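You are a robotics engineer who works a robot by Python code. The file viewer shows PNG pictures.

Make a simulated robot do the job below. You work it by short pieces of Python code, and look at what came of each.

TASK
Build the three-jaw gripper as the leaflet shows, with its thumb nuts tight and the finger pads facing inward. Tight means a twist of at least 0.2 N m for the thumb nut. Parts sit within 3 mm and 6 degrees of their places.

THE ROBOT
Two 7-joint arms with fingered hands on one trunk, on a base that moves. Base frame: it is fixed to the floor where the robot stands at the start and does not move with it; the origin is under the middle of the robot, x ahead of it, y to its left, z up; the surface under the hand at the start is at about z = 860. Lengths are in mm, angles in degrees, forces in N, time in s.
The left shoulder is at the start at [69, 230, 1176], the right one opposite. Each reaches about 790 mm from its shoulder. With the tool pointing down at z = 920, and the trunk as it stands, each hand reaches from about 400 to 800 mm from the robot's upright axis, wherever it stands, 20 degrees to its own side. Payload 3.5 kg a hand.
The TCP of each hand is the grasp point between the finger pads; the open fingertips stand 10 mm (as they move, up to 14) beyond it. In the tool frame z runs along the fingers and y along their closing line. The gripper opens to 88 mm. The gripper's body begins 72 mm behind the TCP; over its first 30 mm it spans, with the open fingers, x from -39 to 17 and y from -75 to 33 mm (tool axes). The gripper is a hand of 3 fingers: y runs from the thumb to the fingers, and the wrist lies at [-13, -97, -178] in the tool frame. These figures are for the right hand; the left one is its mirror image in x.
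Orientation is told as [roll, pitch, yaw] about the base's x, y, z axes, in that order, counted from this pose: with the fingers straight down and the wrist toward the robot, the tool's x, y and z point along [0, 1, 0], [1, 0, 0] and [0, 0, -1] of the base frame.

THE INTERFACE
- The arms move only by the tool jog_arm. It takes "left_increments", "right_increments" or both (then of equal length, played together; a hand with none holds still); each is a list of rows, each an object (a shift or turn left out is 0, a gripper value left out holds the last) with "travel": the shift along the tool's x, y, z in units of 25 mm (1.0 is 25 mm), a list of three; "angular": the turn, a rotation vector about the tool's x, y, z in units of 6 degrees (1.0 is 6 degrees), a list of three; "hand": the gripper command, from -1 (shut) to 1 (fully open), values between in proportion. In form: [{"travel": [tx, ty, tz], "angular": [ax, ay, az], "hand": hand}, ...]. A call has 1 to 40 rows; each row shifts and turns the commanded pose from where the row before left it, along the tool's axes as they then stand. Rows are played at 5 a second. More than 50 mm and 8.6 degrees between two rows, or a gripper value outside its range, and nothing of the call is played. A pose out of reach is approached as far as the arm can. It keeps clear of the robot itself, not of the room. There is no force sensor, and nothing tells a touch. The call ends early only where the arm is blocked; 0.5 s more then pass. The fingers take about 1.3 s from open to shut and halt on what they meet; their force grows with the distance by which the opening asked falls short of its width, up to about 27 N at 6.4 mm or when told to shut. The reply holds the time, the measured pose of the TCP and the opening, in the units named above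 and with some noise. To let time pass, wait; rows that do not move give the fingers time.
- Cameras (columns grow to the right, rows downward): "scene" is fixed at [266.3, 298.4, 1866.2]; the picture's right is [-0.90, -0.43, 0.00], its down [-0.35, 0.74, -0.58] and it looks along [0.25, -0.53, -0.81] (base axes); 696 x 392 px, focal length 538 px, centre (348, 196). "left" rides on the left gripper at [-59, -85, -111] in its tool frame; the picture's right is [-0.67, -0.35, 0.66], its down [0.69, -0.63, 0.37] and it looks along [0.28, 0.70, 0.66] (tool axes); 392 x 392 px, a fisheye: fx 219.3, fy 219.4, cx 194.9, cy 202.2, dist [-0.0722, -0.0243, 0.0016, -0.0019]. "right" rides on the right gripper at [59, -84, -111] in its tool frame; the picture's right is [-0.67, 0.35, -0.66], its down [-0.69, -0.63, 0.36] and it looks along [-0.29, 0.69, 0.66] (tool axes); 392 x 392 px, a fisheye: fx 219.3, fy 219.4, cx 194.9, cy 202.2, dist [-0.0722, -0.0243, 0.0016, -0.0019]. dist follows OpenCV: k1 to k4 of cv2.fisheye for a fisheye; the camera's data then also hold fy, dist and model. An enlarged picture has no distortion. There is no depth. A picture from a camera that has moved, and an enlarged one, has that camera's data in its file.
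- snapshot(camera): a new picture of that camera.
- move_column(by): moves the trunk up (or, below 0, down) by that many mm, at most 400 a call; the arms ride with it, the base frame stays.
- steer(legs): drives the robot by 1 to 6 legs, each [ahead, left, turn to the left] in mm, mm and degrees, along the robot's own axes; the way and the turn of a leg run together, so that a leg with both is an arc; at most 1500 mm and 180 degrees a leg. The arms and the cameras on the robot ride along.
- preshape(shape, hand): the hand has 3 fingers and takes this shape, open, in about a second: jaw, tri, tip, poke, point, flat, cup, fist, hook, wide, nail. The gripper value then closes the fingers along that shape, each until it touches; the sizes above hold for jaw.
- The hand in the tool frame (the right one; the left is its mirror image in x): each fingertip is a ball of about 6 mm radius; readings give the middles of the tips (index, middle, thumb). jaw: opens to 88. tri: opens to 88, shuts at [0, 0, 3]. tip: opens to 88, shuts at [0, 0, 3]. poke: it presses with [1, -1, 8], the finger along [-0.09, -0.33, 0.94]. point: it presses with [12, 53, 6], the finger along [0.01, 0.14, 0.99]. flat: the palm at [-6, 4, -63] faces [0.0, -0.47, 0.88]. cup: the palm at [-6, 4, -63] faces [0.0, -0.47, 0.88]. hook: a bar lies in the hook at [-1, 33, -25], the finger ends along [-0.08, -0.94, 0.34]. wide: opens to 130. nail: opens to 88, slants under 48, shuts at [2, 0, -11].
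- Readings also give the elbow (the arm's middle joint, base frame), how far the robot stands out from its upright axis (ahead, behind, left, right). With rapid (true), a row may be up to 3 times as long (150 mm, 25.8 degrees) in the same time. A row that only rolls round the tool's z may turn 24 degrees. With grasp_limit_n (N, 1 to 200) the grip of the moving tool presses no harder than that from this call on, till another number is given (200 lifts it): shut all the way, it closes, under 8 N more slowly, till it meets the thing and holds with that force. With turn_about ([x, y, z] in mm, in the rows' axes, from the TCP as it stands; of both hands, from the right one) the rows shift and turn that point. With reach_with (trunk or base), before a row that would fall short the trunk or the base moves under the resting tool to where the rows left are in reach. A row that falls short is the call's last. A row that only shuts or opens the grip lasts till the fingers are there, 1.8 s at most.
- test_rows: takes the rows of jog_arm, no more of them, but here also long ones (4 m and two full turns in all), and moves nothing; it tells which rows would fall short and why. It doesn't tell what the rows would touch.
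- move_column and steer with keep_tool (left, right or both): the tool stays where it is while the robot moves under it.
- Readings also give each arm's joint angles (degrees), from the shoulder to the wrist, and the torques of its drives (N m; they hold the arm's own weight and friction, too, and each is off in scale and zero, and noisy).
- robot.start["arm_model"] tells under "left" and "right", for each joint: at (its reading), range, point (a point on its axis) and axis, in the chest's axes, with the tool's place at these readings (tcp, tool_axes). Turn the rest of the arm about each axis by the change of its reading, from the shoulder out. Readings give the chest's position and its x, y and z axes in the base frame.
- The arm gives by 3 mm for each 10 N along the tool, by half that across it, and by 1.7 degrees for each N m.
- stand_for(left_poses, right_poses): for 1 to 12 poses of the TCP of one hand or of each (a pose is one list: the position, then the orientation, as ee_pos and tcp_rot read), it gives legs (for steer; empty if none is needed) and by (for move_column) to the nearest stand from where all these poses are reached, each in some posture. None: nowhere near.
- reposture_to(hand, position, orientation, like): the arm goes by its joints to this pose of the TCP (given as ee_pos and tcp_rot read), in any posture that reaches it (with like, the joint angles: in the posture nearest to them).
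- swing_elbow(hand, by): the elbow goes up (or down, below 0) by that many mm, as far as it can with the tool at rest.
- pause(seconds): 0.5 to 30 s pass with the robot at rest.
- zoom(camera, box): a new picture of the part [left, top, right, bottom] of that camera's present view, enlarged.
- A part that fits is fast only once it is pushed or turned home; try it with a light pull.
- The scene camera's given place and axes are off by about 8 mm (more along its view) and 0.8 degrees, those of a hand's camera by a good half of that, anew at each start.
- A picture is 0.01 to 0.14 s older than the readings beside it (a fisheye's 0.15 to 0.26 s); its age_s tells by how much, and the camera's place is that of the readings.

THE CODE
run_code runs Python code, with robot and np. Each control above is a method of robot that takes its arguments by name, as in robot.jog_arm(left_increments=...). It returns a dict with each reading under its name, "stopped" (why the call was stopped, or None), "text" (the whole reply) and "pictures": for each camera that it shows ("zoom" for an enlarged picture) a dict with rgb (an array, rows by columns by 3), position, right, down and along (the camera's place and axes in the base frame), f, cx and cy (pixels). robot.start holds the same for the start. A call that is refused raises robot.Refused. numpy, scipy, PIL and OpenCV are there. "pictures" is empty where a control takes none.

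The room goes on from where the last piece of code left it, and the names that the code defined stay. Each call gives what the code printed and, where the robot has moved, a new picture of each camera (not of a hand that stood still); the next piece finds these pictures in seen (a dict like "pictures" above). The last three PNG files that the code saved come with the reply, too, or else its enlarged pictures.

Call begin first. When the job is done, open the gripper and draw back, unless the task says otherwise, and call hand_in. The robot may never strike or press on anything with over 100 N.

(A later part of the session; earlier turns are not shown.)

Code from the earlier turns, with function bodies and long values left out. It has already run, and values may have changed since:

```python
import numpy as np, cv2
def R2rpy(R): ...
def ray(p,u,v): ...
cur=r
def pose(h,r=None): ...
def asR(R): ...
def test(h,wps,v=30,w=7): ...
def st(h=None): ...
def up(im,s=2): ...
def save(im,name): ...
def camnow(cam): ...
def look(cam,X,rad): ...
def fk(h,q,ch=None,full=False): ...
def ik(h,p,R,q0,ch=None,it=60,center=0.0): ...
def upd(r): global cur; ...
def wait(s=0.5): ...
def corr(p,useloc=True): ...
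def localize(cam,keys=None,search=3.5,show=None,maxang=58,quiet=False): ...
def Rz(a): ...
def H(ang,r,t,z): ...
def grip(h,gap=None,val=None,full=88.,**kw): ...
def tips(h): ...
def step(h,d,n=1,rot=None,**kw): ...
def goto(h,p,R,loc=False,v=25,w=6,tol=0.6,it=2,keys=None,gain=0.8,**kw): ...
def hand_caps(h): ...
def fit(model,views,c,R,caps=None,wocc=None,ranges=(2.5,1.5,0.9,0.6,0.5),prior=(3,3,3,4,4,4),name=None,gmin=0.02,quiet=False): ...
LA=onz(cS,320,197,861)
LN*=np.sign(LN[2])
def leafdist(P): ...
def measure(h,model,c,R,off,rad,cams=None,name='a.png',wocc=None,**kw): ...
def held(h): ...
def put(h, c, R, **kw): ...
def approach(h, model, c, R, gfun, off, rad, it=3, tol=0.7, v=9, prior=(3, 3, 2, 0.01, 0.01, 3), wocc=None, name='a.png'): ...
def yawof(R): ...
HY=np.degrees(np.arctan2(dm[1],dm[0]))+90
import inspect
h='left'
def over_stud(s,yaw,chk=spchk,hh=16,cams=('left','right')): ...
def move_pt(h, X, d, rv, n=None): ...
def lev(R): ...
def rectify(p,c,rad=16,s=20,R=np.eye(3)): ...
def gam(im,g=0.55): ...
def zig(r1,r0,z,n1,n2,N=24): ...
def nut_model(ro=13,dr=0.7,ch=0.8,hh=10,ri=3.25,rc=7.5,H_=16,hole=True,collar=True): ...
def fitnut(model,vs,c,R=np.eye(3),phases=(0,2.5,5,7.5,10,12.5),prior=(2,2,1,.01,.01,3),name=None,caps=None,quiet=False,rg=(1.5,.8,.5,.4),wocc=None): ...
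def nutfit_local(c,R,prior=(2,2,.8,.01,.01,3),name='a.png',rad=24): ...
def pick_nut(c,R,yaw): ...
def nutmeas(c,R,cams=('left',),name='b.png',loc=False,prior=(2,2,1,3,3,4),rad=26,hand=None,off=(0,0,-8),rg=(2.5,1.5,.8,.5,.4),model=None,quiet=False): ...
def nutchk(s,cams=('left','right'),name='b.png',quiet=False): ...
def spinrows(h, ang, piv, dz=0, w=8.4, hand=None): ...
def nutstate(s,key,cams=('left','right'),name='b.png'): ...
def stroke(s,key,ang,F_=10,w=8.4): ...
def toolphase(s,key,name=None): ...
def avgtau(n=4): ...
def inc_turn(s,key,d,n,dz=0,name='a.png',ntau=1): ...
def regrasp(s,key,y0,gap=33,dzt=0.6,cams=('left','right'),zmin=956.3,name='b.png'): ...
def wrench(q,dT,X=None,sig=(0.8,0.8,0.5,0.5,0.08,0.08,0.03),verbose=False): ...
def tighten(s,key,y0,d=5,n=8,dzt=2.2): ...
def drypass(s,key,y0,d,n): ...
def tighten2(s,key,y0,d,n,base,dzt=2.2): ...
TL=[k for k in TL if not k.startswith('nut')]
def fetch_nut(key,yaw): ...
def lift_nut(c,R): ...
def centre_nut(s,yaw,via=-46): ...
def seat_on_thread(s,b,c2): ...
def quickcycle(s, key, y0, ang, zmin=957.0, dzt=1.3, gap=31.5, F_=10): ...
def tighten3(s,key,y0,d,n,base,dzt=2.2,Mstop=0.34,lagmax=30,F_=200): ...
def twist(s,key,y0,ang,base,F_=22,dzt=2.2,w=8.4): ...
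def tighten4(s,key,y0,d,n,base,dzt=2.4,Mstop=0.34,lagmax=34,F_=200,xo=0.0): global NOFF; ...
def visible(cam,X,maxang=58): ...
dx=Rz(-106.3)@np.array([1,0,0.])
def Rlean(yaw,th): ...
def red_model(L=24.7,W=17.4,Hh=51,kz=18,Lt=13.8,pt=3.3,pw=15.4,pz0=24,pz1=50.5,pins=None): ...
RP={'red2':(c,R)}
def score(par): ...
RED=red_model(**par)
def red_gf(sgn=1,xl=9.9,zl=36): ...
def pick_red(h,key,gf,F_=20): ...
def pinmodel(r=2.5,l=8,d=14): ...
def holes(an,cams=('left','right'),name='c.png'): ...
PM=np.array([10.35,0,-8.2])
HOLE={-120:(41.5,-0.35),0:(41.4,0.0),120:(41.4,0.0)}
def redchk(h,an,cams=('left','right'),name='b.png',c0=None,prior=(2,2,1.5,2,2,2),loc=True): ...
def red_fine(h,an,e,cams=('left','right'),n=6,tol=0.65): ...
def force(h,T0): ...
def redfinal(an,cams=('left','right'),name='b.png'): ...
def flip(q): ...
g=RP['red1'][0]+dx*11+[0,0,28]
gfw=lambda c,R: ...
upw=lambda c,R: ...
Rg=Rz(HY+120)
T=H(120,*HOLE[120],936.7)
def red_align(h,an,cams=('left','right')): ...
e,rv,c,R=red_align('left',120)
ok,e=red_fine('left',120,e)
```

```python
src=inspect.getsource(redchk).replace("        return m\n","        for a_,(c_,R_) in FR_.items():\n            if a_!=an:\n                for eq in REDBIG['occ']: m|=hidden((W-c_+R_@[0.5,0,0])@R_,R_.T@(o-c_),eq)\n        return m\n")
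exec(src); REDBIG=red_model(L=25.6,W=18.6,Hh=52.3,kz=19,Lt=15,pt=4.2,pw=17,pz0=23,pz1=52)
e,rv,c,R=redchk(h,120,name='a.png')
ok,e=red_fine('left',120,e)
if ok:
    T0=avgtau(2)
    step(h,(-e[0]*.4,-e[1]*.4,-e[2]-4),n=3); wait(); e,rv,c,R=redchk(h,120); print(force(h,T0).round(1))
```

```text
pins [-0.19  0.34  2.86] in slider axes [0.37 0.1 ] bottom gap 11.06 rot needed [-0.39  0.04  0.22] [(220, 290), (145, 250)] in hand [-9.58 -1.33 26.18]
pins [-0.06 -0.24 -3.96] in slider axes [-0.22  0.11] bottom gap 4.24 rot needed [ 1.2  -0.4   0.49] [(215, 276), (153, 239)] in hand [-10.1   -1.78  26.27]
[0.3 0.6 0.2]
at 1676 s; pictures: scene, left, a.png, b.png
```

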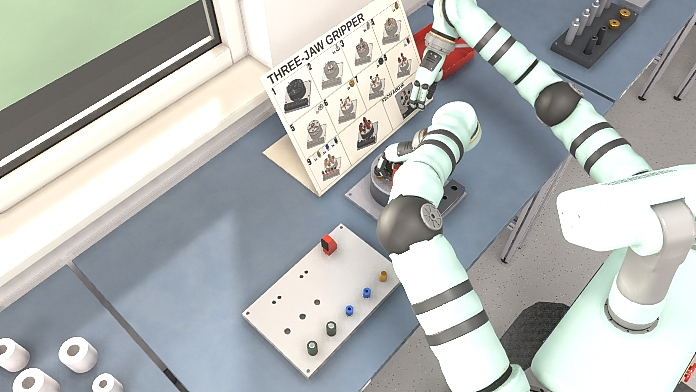

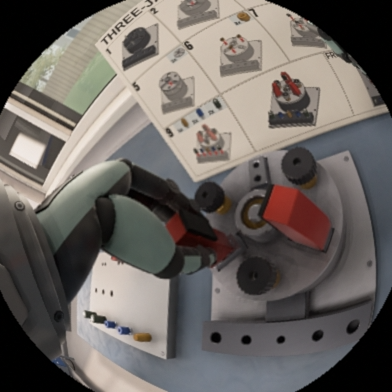

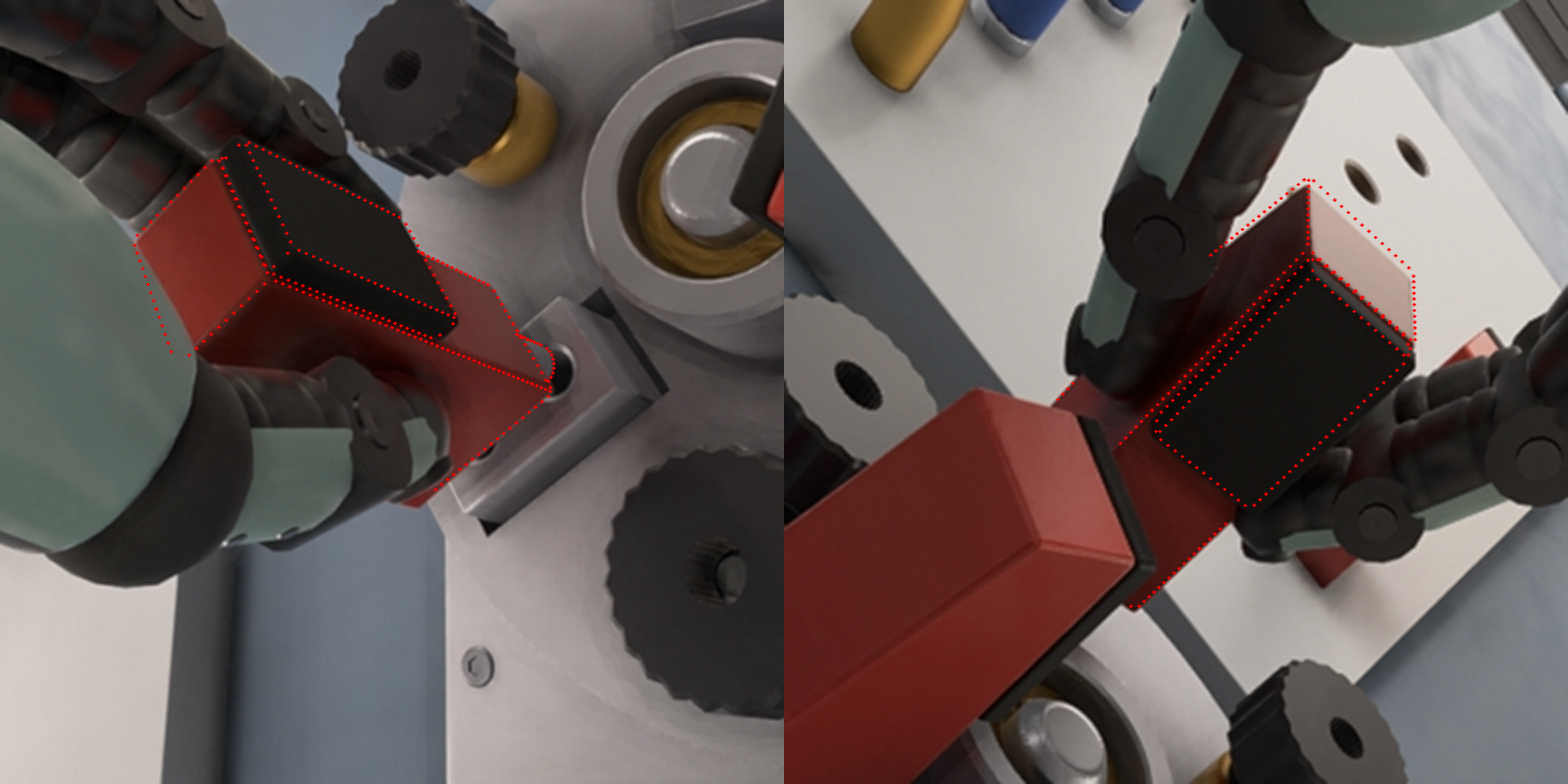

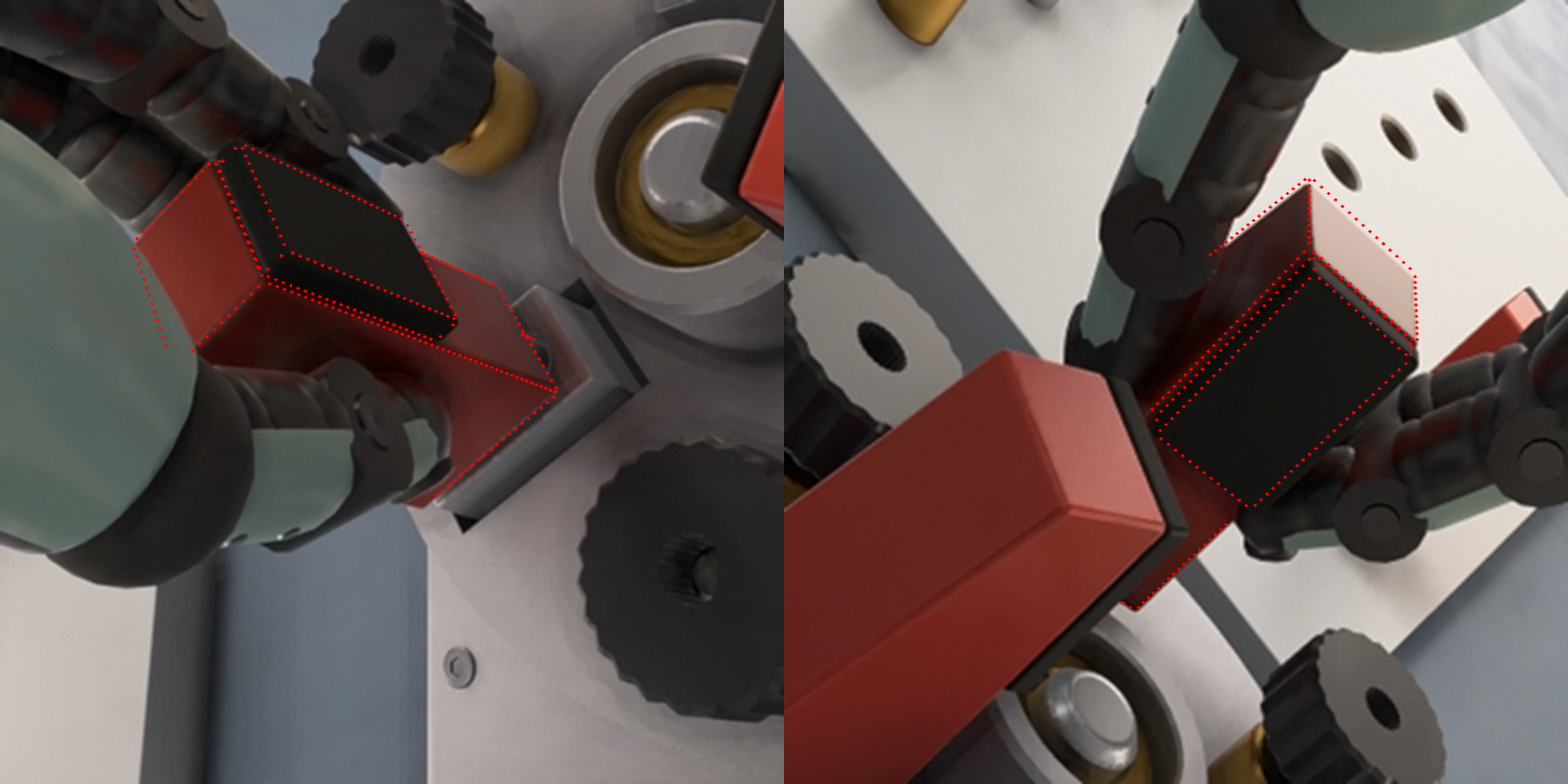

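```python
def push_pull(h,chk,T0,first,Fp=14,Fl=4.5,nmax=7):
    step(h,(0,0,-first),n=2); wait(); chk(); f=force(h,T0); print('   force',f.round(1))
    for i in range(nmax):
        if f[2]<-Fp: break
        step(h,(0,0,-2.2),n=2); wait(); f=force(h,T0); print('   force',f.round(1),'tcp z',pose(h)[0][2])
    z1=chk()
    for i in range(nmax):
        step(h,(0,0,3 if f[2]<-4 else 1.6),n=2); wait(); f=force(h,T0); print('   force',f.round(1),'tcp z',pose(h)[0][2])
        if f[2]>Fl: break
        if f[2]>-2 and i>=2 and chk()-z1>1.5: break
    z2=chk(); print('PULL: force %.1f N, part rose %.2f mm'%(f[2],z2-z1))
    step(h,(0,0,-5-max(0,z2-z1-0.5)),n=2); wait(); print(force(h,T0).round(1)); step(h,(0,0,1.5)); return f[2],z2-z1
f_,dz_=push_pull(h,lambda: redchk(h,120)[0][2],T0,4.0)
if dz_<1:
    grip(h,27); wait(); step(h,(0,0,65),n=6); wait(); redfinal(120)
```

```text
pins [-0.13 -0.4  -7.15] in slider axes [-0.36  0.22] bottom gap 1.05 rot needed [0.68 0.32 1.09] [(184, 273), (142, 220)] in hand [-10.36  -1.54  25.84]
   force [-0.2  1.4 -2. ]
   force [ 0.5  3.3 -4.2] tcp z 963.8
   force [ 1.2  2.8 -8.5] tcp z 961.3
   force [ -1.7   3.4 -13.1] tcp z 960.8
   force [ -1.2   1.8 -17.4] tcp z 960.5
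pins [ 0.04 -1.45 -7.33] in slider axes [-1.42  0.31] bottom gap 0.87 rot needed [0.58 0.42 1.5 ] [(182, 273), (145, 218)] in hand [-11.01  -2.03  24.35]
   force [ -0.7   1.4 -11.5] tcp z 961.0
   force [-0.4  1.5 -6.8] tcp z 961.3
   force [-0.2  1.4  0.6] tcp z 964.5
pins [-0.16 -1.38 -7.15] in slider axes [-1.3   0.48] bottom gap 1.05 rot needed [1.18 0.27 1.78] [(173, 274), (137, 220)] in hand [-11.31  -2.07  25.95]
   force [0.3 1.1 3.8] tcp z 964.8
pins [ 0.1  -1.42 -7.24] in slider axes [-1.4   0.24] bottom gap 0.95 rot needed [1.42 0.26 1.84] [(190, 274), (150, 220)] in hand [-11.29  -1.89  26.29]
   force [ 1.7 -0.8  6.5] tcp z 962.9
pins [ 0.05 -1.62 -6.87] in slider axes [-1.58  0.34] bottom gap 1.33 rot needed [0.62 0.08 2.07] [(175, 273), (156, 218)] in hand [-10.76  -2.17  26.68]
PULL: force 6.5 N, part rose 0.46 mm
[ 0.8  0.5 -3.2]
left gap 28.5 [[-7.3, 19.4, 3.3], [7.3, 19.9, 3.1], [0.8, -20.5, 1.8]]
pins [ 0.11 -1.29 -7.72] in slider axes [-1.28  0.2 ] bottom gap 0.48 rot needed [0.23 0.06 0.21] [(229, 324), (150, 235)] in hand [-10.52  -2.78  94.06]
at 1692 s; pictures: scene, left, b.png
```

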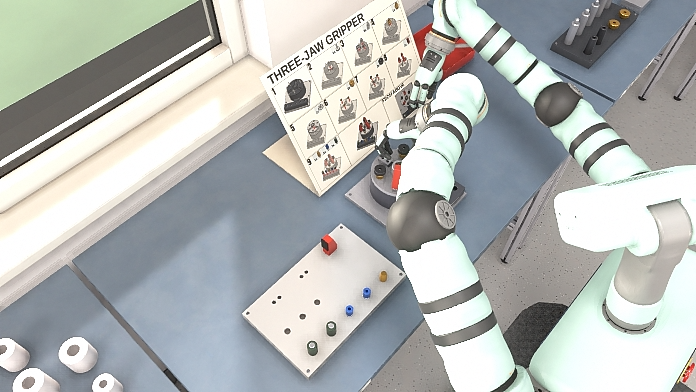

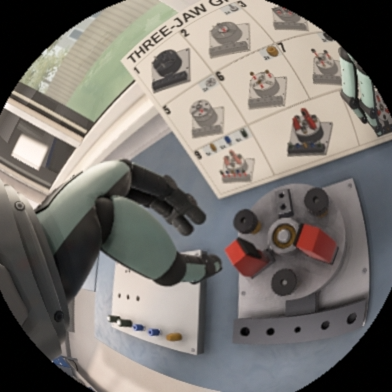

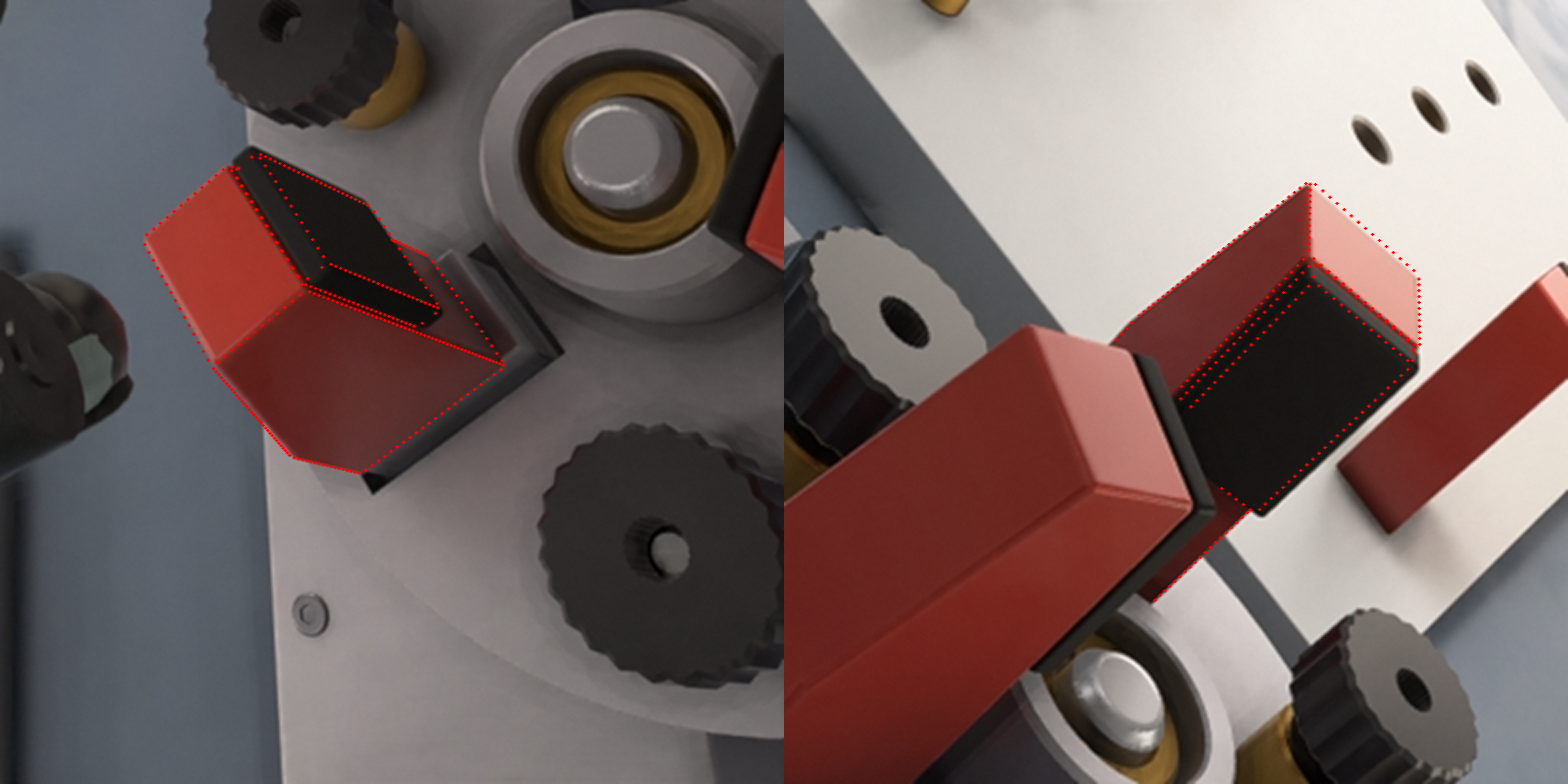

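```python
goto(h,(480,-300,1060),13,it=1)
goto(h,(470,-60,1080),10,it=1); st(h)
qb=np.array(cur[h+'_joint angles'])
qa,e_=ik(h,(470,-60,1080),10,[118,88,-68,130,112,-122,135],center=0.1); print(qa,e_)
for t in np.linspace(0,1,6):
    p,Rt,pts,axs=fk(h,qb+(qa-qb)*t,full=True); print(round(t,1),p.round(0),end='; ')
qm=qb+(qa-qb)*0.58; pm,Rm=fk(h,qm)
r=upd(robot.reposture_to(hand=h,position=[float(x) for x in pm],orientation=[float(x) for x in R2rpy(Rm)],like=[float(x) for x in qm])); print(r['stopped'])
r=upd(robot.reposture_to(hand=h,position=[470,-60,1080],orientation=[0,0,10],like=[float(x) for x in qa])); st(h); print(r['stopped'])
goto(h,(500,130,1060),-20,it=1); st(h)
g=RP['red3'][0]+dx*11+[0,0,28]
print(test('right',[((490,-540,1050),70),((520,-380,1050),30),((g[0],g[1],1040),-16.3),(g,-16.3)])[:300])
```

```text
left at [ 478.51 -299.51 1059.78] [-0.09  0.23 13.3 ] err [-1.49  0.49 -0.22] q [140.9, 34.9, -98.7, 91.0, -119.1, 107.4, -104.0]
left at [ 468.71  -58.17 1078.01] [ 0.07 -0.29  9.79] err [-1.29  1.83 -1.99] q [148.8, 83.2, -105.1, 130.6, -123.4, 106.8, -115.5]
left [468.9, -57.9, 1076.4] [0.1, -0.2, 9.8] gap 28.1 q [148.8, 83.2, -105.1, 130.6, -123.4, 106.8, -115.5] elb [320.9, 222.0, 1275.3] chest [20.4, -152.0, 1077.6]
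[ 128.68   82.87  -81.1   129.55  129.58 -120.8   139.59] 1.044074380700777e-13
0.0 [ 467.  -57. 1079.]; 0.2 [ 371. -195. 1102.]; 0.4 [ 372. -265. 1225.]; 0.6 [ 480. -236. 1252.]; 0.8 [ 524. -154. 1158.]; 1.0 [ 470.  -60. 1080.]; None
left [470.0, -60.0, 1080.1] [0.0, 0.1, 10.0] gap 28.0 q [129.0, 83.4, -81.3, 129.8, 129.6, -120.4, 139.2] elb [349.5, 223.2, 1236.0] chest [19.0, -152.1, 1077.6]
None
left at [ 501.47  129.88 1059.7 ] [ -0.06   0.09 -19.87] err [ 1.47 -0.12 -0.3 ] q [113.5, 124.8, -80.0, 123.4, 123.1, -80.0, 46.3]
left [502.0, 130.4, 1060.4] [-0.1, 0.0, -20.1] gap 28.0 q [113.5, 124.8, -80.0, 123.4, 123.1, -80.0, 46.3] elb [186.7, 341.9, 1171.4] chest [20.3, -150.7, 1076.3]
every row is in reach
right fingertips at the last pose, as now bent (base frame): [[575.0, -199.0, 902.0], [571.0, -214.0, 903.0], [534.0, -195.0, 903.0]]
at 1704 s; pictures: scene, left
```

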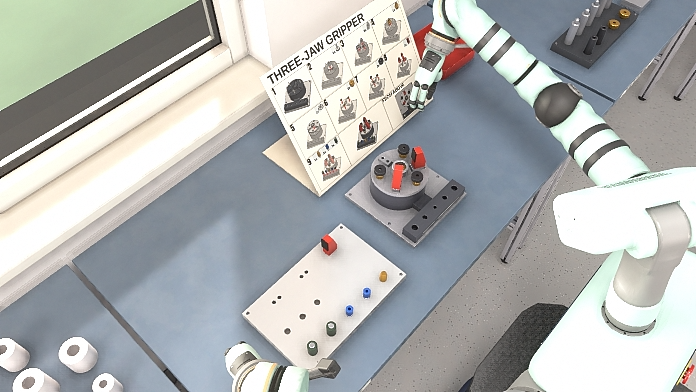

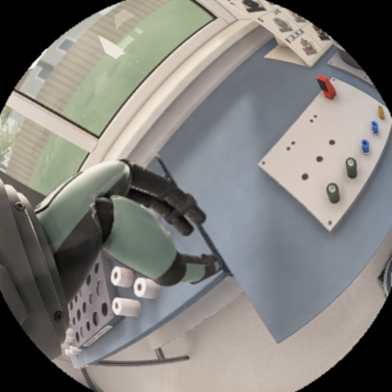

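```python
localize('right')
cam=corr(camnow('right')); o,u=ray(cam,167,350); X=o+u*((LA-o)@LN)/(u@LN)
vv=look('right',X,42)
e1=np.cross([0,0,1.],LN); e1/=np.linalg.norm(e1); e2=np.cross(LN,e1); Q=np.c_[e1,e2,LN]; print(LN,e1,e2)
im=rectify(vv,X,rad=36,s=16,R=Q); save(im,'a.png'); LEAFTOP=im
```

```text
loc right ['FR', 'NR', 'm1', 'm2', 'm3', 'm4', 'm5'] rot [-0.01 -0.07  0.08] shift [ 1.86  0.03 -0.13] res 0.09
[-0.83  0.25  0.51] [-0.29 -0.96  0.  ] [ 0.48 -0.14  0.86]
at 1704 s; pictures: a.png
```

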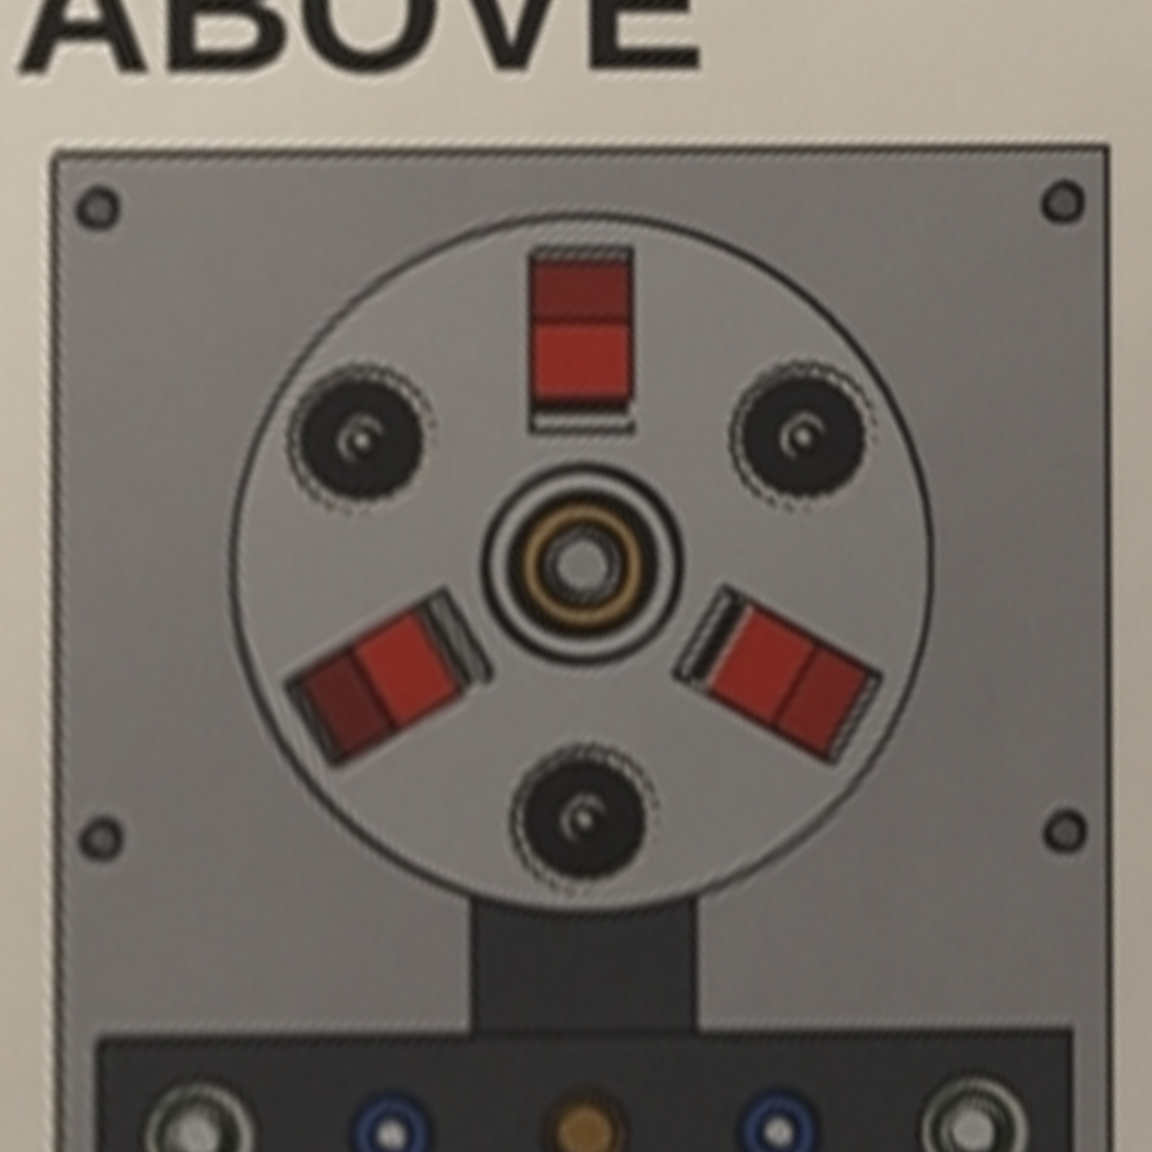

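```python
h='right'
grip(h,32,grasp_limit_n=16)
for wp in [((490,-545,1050),70),((520,-380,1050),30),((g[0],g[1],1040),-16.3),((g[0],g[1],962),-16.3)]:
    goto(h,*wp,it=1)
wait(); localize(h,keys=TL+['FL','NL','m1'])
c,R=fit(RED,[look(h,RP['red3'][0]+dx*10+[0,0,25],42),look('scene',RP['red3'][0]+dx*10+[0,0,25],46)],*RP['red3'],caps=hand_caps(h),prior=(3,3,1,.3,.3,2),ranges=(4,2.5,1.5,.9,.5),name='c.png')
gfw=lambda c,R:(c+Rz(yawof(R))@np.array([11.2,0,28]),asR(-16.3))
upw=lambda c,R:(gfw(c,R)[0]+[0,0,34],asR(-16.3))
c,R=approach(h,RED,c,R,upw,(10,0,25),40,it=2,prior=(3,3,1,.3,.3,2),tol=1.5)
c,R=approach(h,RED,c,R,gfw,(10,0,25),40,it=3,prior=(3,3,1,.3,.3,2),tol=1.0)
vs_=look('scene',c+R@np.array([10,0,25]),46); save(up(vs_['rgb'],2),'b.png'); st(h)
```

```text
right gap 31.9 [[7.3, 22.4, 3.0], [-7.1, 22.3, 3.7], [-0.2, -23.1, 3.6]]
right at [ 490.02 -544.85 1049.75] [-0.01 -0.16 69.69] err [ 0.02  0.15 -0.25] q [89.9, 53.4, -30.8, 58.3, 149.0, -128.9, -9.7]
right at [ 517.83 -380.73 1050.17] [ 0.18 -0.1  29.77] err [-2.17 -0.73  0.17] q [92.9, 49.0, -41.9, 90.1, 111.5, -98.1, 42.1]
right at [ 553.8  -199.46 1039.03] [ -0.12  -0.14 -16.27] err [ 2.14 -0.87 -0.97] q [116.6, 19.6, -66.6, 72.9, 100.5, -111.9, 111.9]
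right at [ 551.46 -201.09  963.45] [ -0.19  -0.17 -16.24] err [-0.2  -2.5   1.45] q [109.1, 19.4, -70.6, 78.5, 92.0, -106.5, 114.6]
loc right ['TFL', 'NL'] rot [ 0.01 -0.01 -0.02] shift [0.17 0.31 0.47] res 0.01
fit [ 554.76 -187.31  878.5 ] rpy [   0.1    -0.11 -106.06] inl [(247, 323), (134, 329)] sd [0.13 0.18 0.41 0.12 0.14 0.25]
  approach err [  0.06   2.61 -23.31]
  approach err [ 0.34 -1.88 -1.65]
  approach err [ 0.31 -0.16  0.54]
  part [ 555.15 -187.37  878.2 ] [  -0.04   -0.07 -106.16] [(191, 291)]
  approach err [  0.31  -0.16 -33.46]
  approach err [ 0.37 -0.81  0.95]
  approach err [-0.66 -1.32 -1.44]
  approach err [-0.27  0.05  0.79]
  part [ 554.99 -188.33  877.55] [  -0.48   -0.08 -106.1 ] [(207, 307)]
right [552.6, -198.7, 904.0] [0.2, 0.1, -16.2] gap 32.0 q [103.4, 17.5, -73.6, 78.7, 84.7, -101.7, 115.1] elb [306.9, -432.1, 1085.0] chest [19.1, -148.7, 1078.0]
at 1720 s; pictures: scene, right, c.png, a.png, b.png
```

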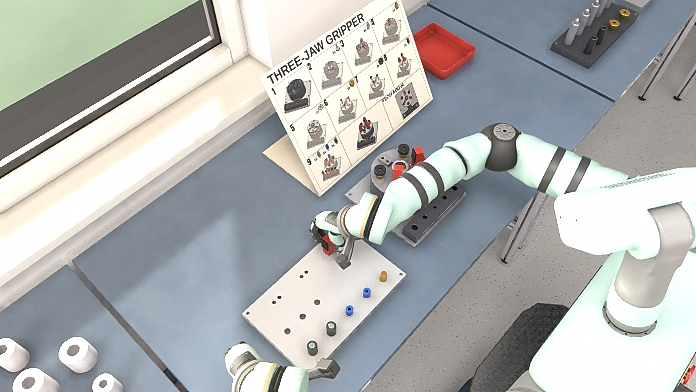

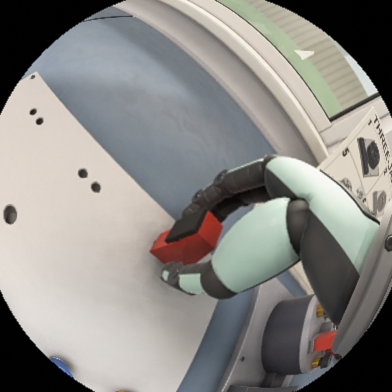

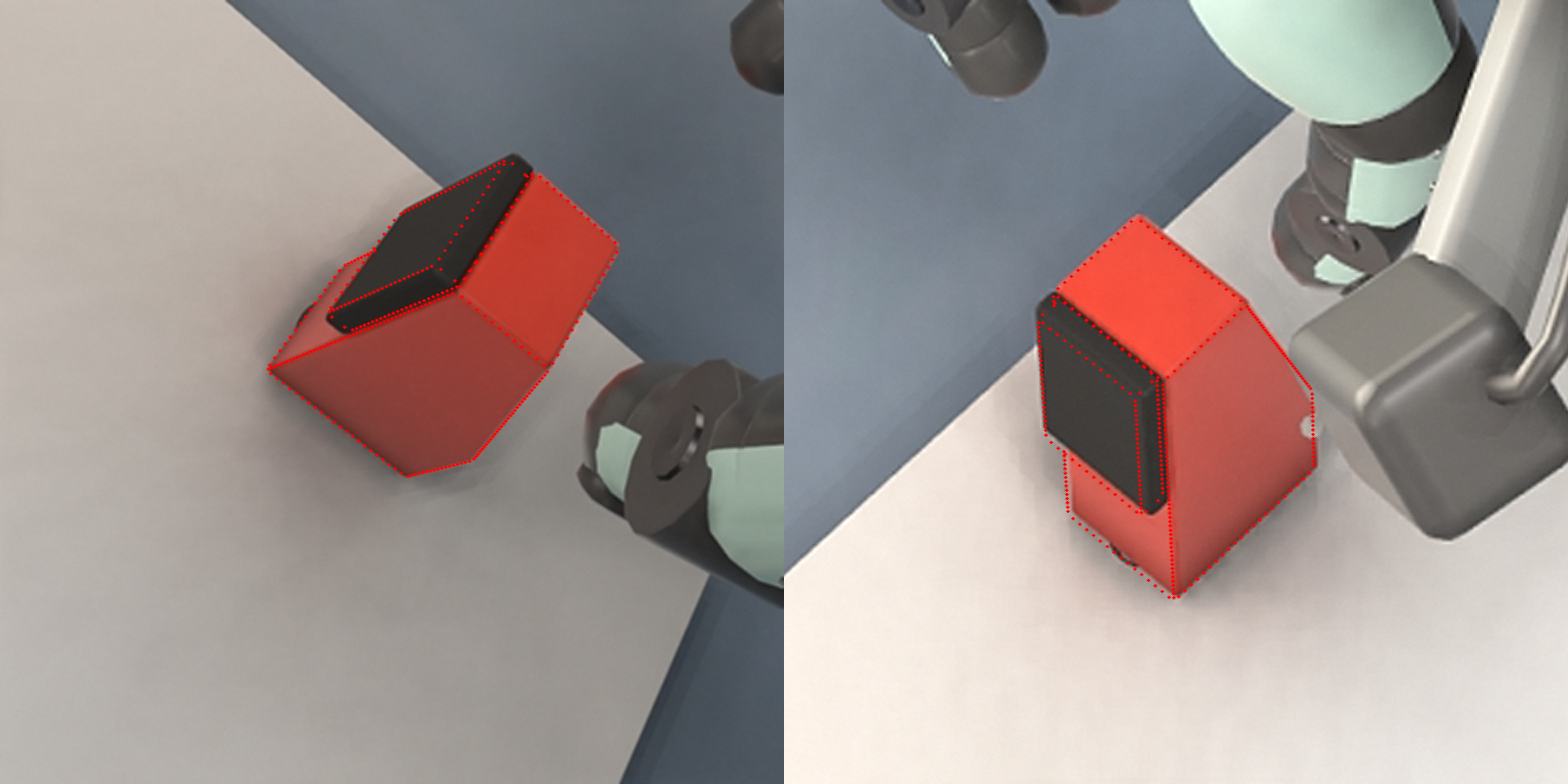

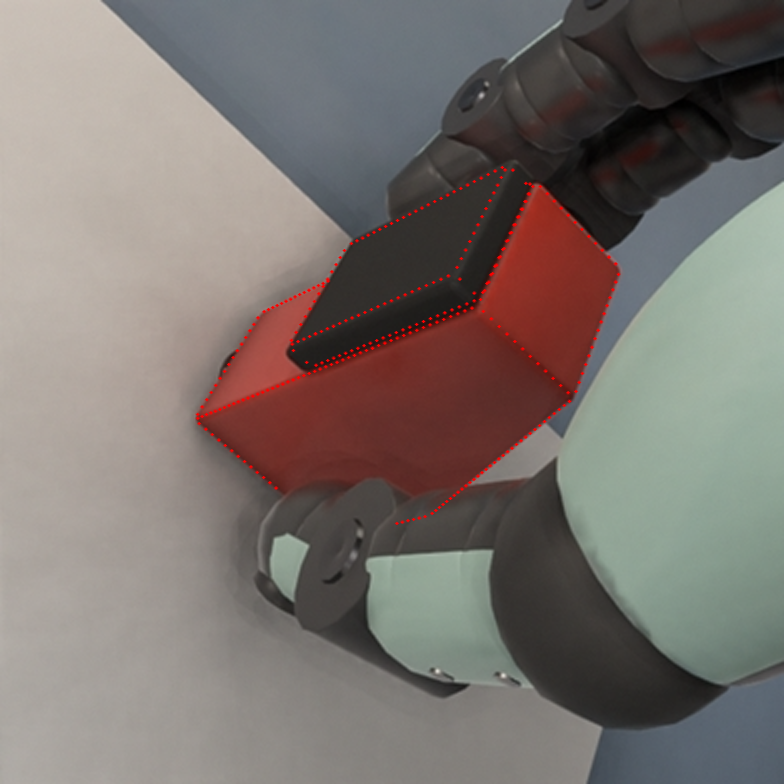

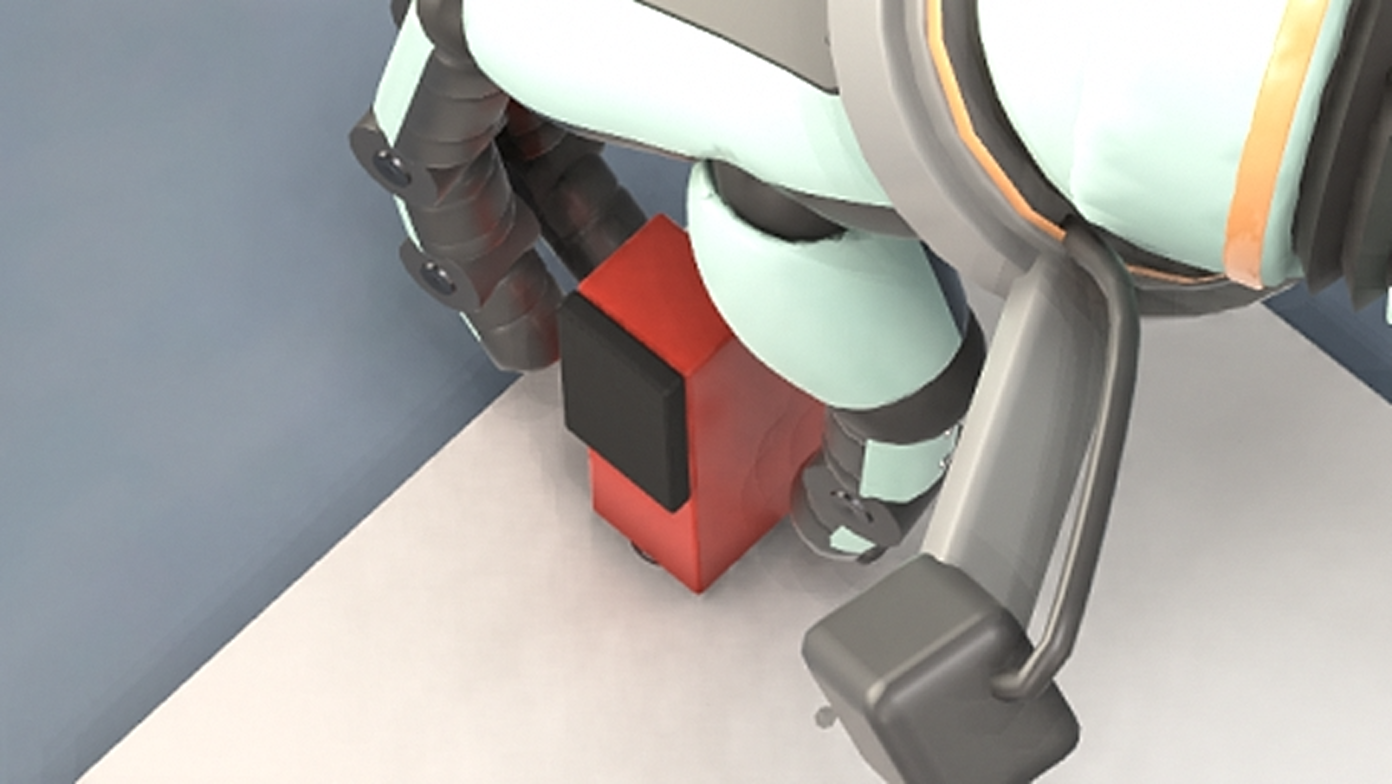

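```python
grip(h,val=-1,grasp_limit_n=16); wait(1.0); tips(h)
c,R=measure(h,RED,c,R,(10,0,25),40,cams=[h],name='a.png',prior=(2,2,1,2,2,3))
step(h,(0,0,14),n=4); step(h,(0,0,125),n=7); wait(); tips(h)
c,R=held(h); c,R=measure(h,RED,c,R,(10,0,25),40,cams=[h],name='a.png',prior=(2,2,1,2,2,3))
goto(h,(535,-330,1048),20,it=1)
Rg=Rz(HY); T=H(0,*HOLE[0],936.7)
put(h,T+[0,0,72]-Rg@PM,Rg,it=1); wait(); localize('scene'); localize('right'); tips(h)
o=holes(0,cams=('right','scene'))
e,rv,c,R=redchk(h,0,('right','scene'))
```

```text
right gap 15.1 [[7.0, 14.3, 3.1], [-8.3, 12.0, 2.9], [0.6, -12.2, 2.0]]
right gap 14.3 [[6.7, 12.8, 3.4], [-8.3, 12.0, 2.9], [-0.4, -11.4, 1.9]]
fit [ 556.17 -188.43  877.65] rpy [  -0.46    0.99 -108.52] inl [(199, 277)] sd [0.25 0.25 0.49 0.24 0.23 0.35]
  in hand [11.29  1.16 26.98] part z in tool [ -0.89   0.17 -57.29]
right gap 14.5 [[6.7, 12.8, 3.4], [-8.3, 12.0, 2.9], [-0.9, -12.8, 1.2]]
fit [ 556.21 -190.06 1019.5 ] rpy [  -0.12    1.23 -105.83] inl [(198, 278)] sd [0.21 0.22 0.41 0.23 0.23 0.36]
  in hand [11.08  0.85 26.23] part z in tool [ -1.35   0.22 -57.28]
right at [ 534.23 -326.84 1046.55] [-0.11 -0.02 19.88] err [-0.77  3.16 -1.45] q [98.3, 42.1, -48.8, 89.1, 103.0, -97.6, 58.7]
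right at [ 532.51 -429.23 1043.15] [-1.19 -0.54 73.33] err [ 1.35 -1.44 -0.24] q [93.8, 41.1, -33.9, 59.8, 138.6, -118.6, -9.4]
loc scene ['FL', 'NL', 'NR', 'm1', 'm2', 'm3', 'm4', 'm5', 'TFR', 'TNR', 'TFL'] rot [-0.03  0.    0.02] shift [ 0.04  0.56 -0.17] res 0.09
loc right ['FL', 'FR', 'NL', 'm1', 'm2', 'm3', 'TFR'] rot [ 0.08 -0.08  0.09] shift [ 0.64  0.12 -0.07] res 0.11
right gap 14.4 [[6.7, 12.8, 3.4], [-8.3, 12.0, 2.9], [-0.9, -12.8, 1.2]]
  hole 0 34 right score 0.75 [ 34.25   0.23 936.7 ]
  hole 0 34 scene score 0.54 [ 34.33  -0.01 936.7 ]
  hole 0 48 right score 0.64 [ 48.11   0.26 936.7 ]
  hole 0 48 scene score 0.55 [ 48.35  -0.01 936.7 ]
pins [ 1.57 -1.22 72.32] in slider axes [ 1.85 -0.73] bottom gap 80.52 rot needed [-0.82  0.63  0.39] [(218, 295), (189, 282)] in hand [11.3   0.63 25.64]
at 1730 s; pictures: scene, right, a.png, c.png, b.png
```

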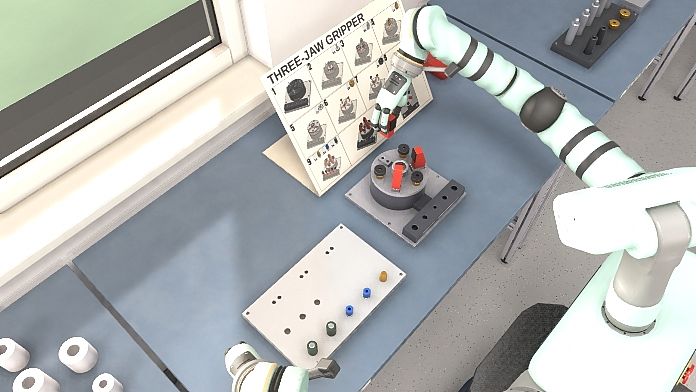

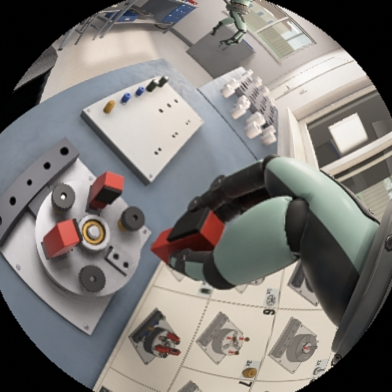

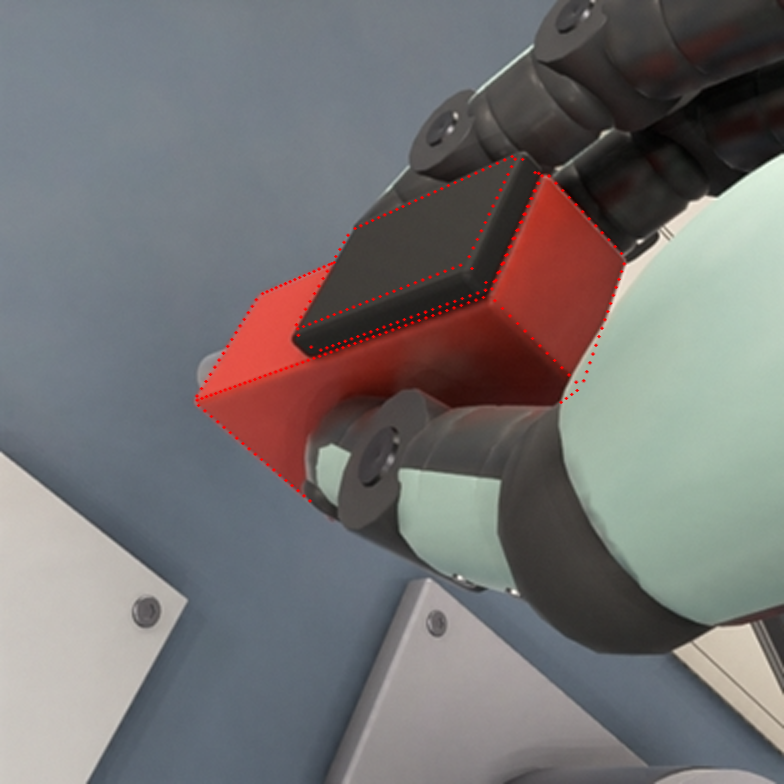

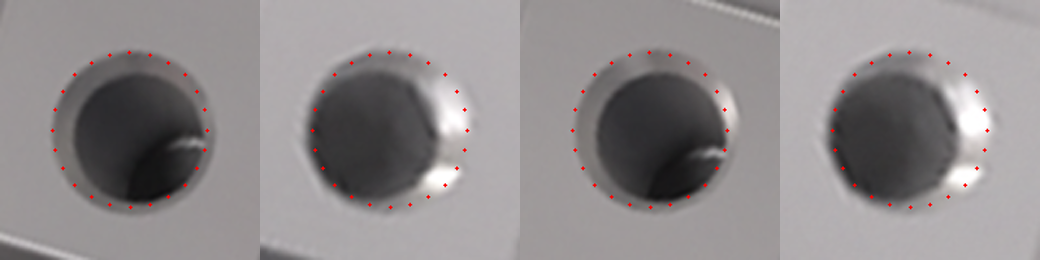

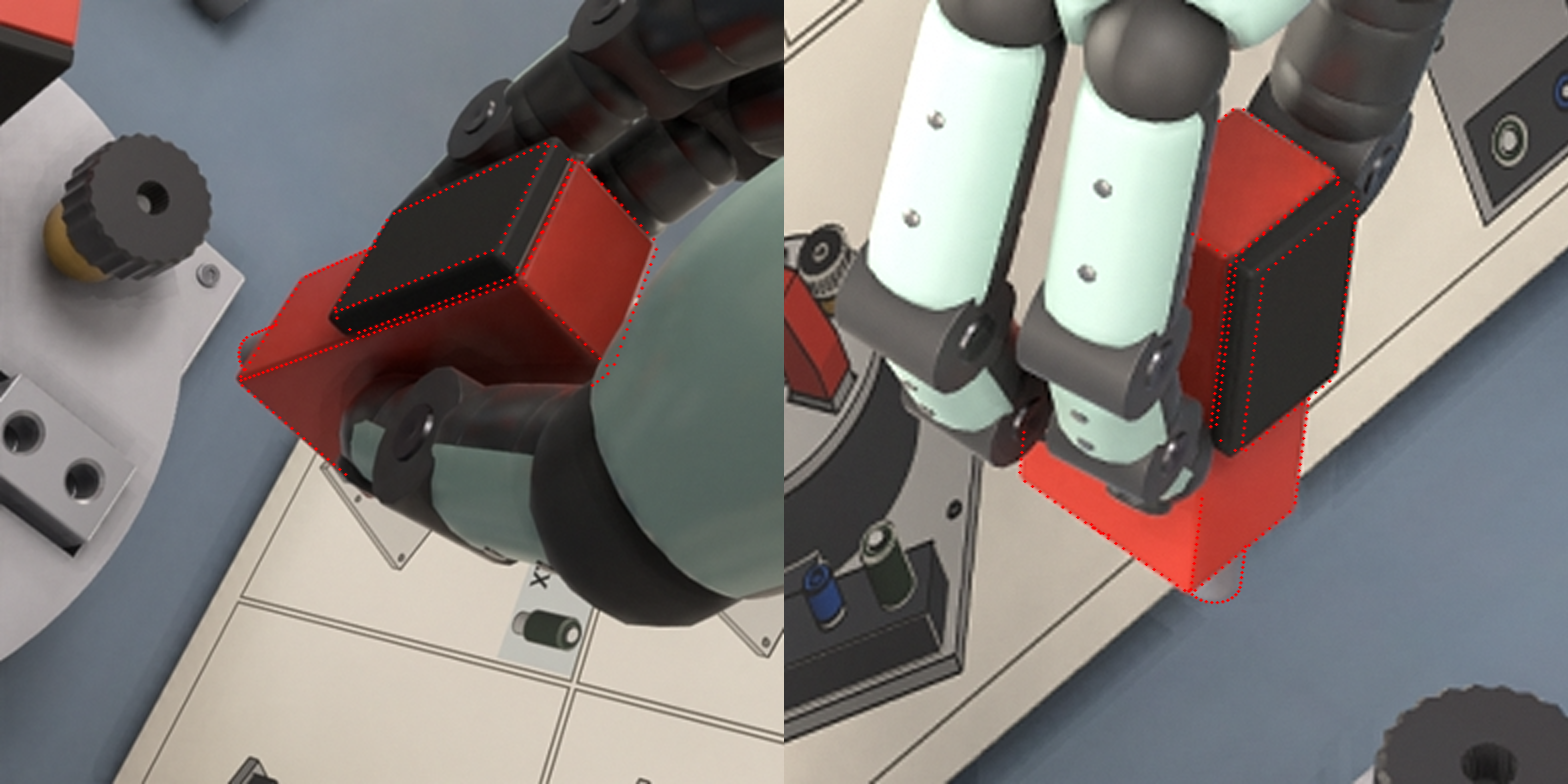

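```python
HOLE[0]=(41.25,0.1); RS=('right','scene')
e,rv,c,R=red_align('right',0,RS)
ok,e=red_fine('right',0,e,RS)
if ok:
    T0=avgtau(2)
    step(h,(-e[0]*.4,-e[1]*.4,-e[2]-4),n=3); wait(); e,rv,c,R=redchk(h,0,RS); print(force(h,T0).round(1))
```

```text
right at [ 531.44 -427.09  996.59] [-1.15  0.42 73.58] err [-0.23  0.09  0.88] q [87.9, 40.4, -33.5, 64.3, 133.7, -114.5, -12.0]
right at [ 531.58 -428.29  975.58] [-0.65  0.74 73.54] err [-0.09 -1.11 -2.13] q [85.7, 40.0, -33.6, 64.9, 132.1, -113.3, -13.3]
pins [ 0.22 -0.99  5.03] in slider axes [ 0.49 -0.89] bottom gap 13.23 rot needed [ 0.58  0.42 -0.41] [(216, 293), (184, 270)] in hand [10.45  0.4  25.97]
pins [1.24 0.32 3.11] in slider axes [1.1  0.66] bottom gap 11.31 rot needed [-0.33  0.39 -0.36] [(206, 294), (197, 273)] in hand [10.46  0.43 26.32]
pins [-1.27  0.03  2.22] in slider axes [-1.23 -0.33] bottom gap 10.42 rot needed [-0.55  0.23  0.24] [(208, 293), (191, 272)] in hand [10.64  0.59 26.07]
pins [-0.46 -0.06  2.42] in slider axes [-0.42 -0.19] bottom gap 10.62 rot needed [-0.6   0.22  0.26] [(210, 293), (182, 272)] in hand [10.56  0.57 26.04]
pins [-0.12 -0.01 -3.49] in slider axes [-0.11 -0.05] bottom gap 4.71 rot needed [-0.89 -1.13 -0.07] [(206, 282), (170, 258)] in hand [11.25  0.46 25.88]
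[-0.  -0.5  0.7]
at 1738 s; pictures: scene, right, b.png
```

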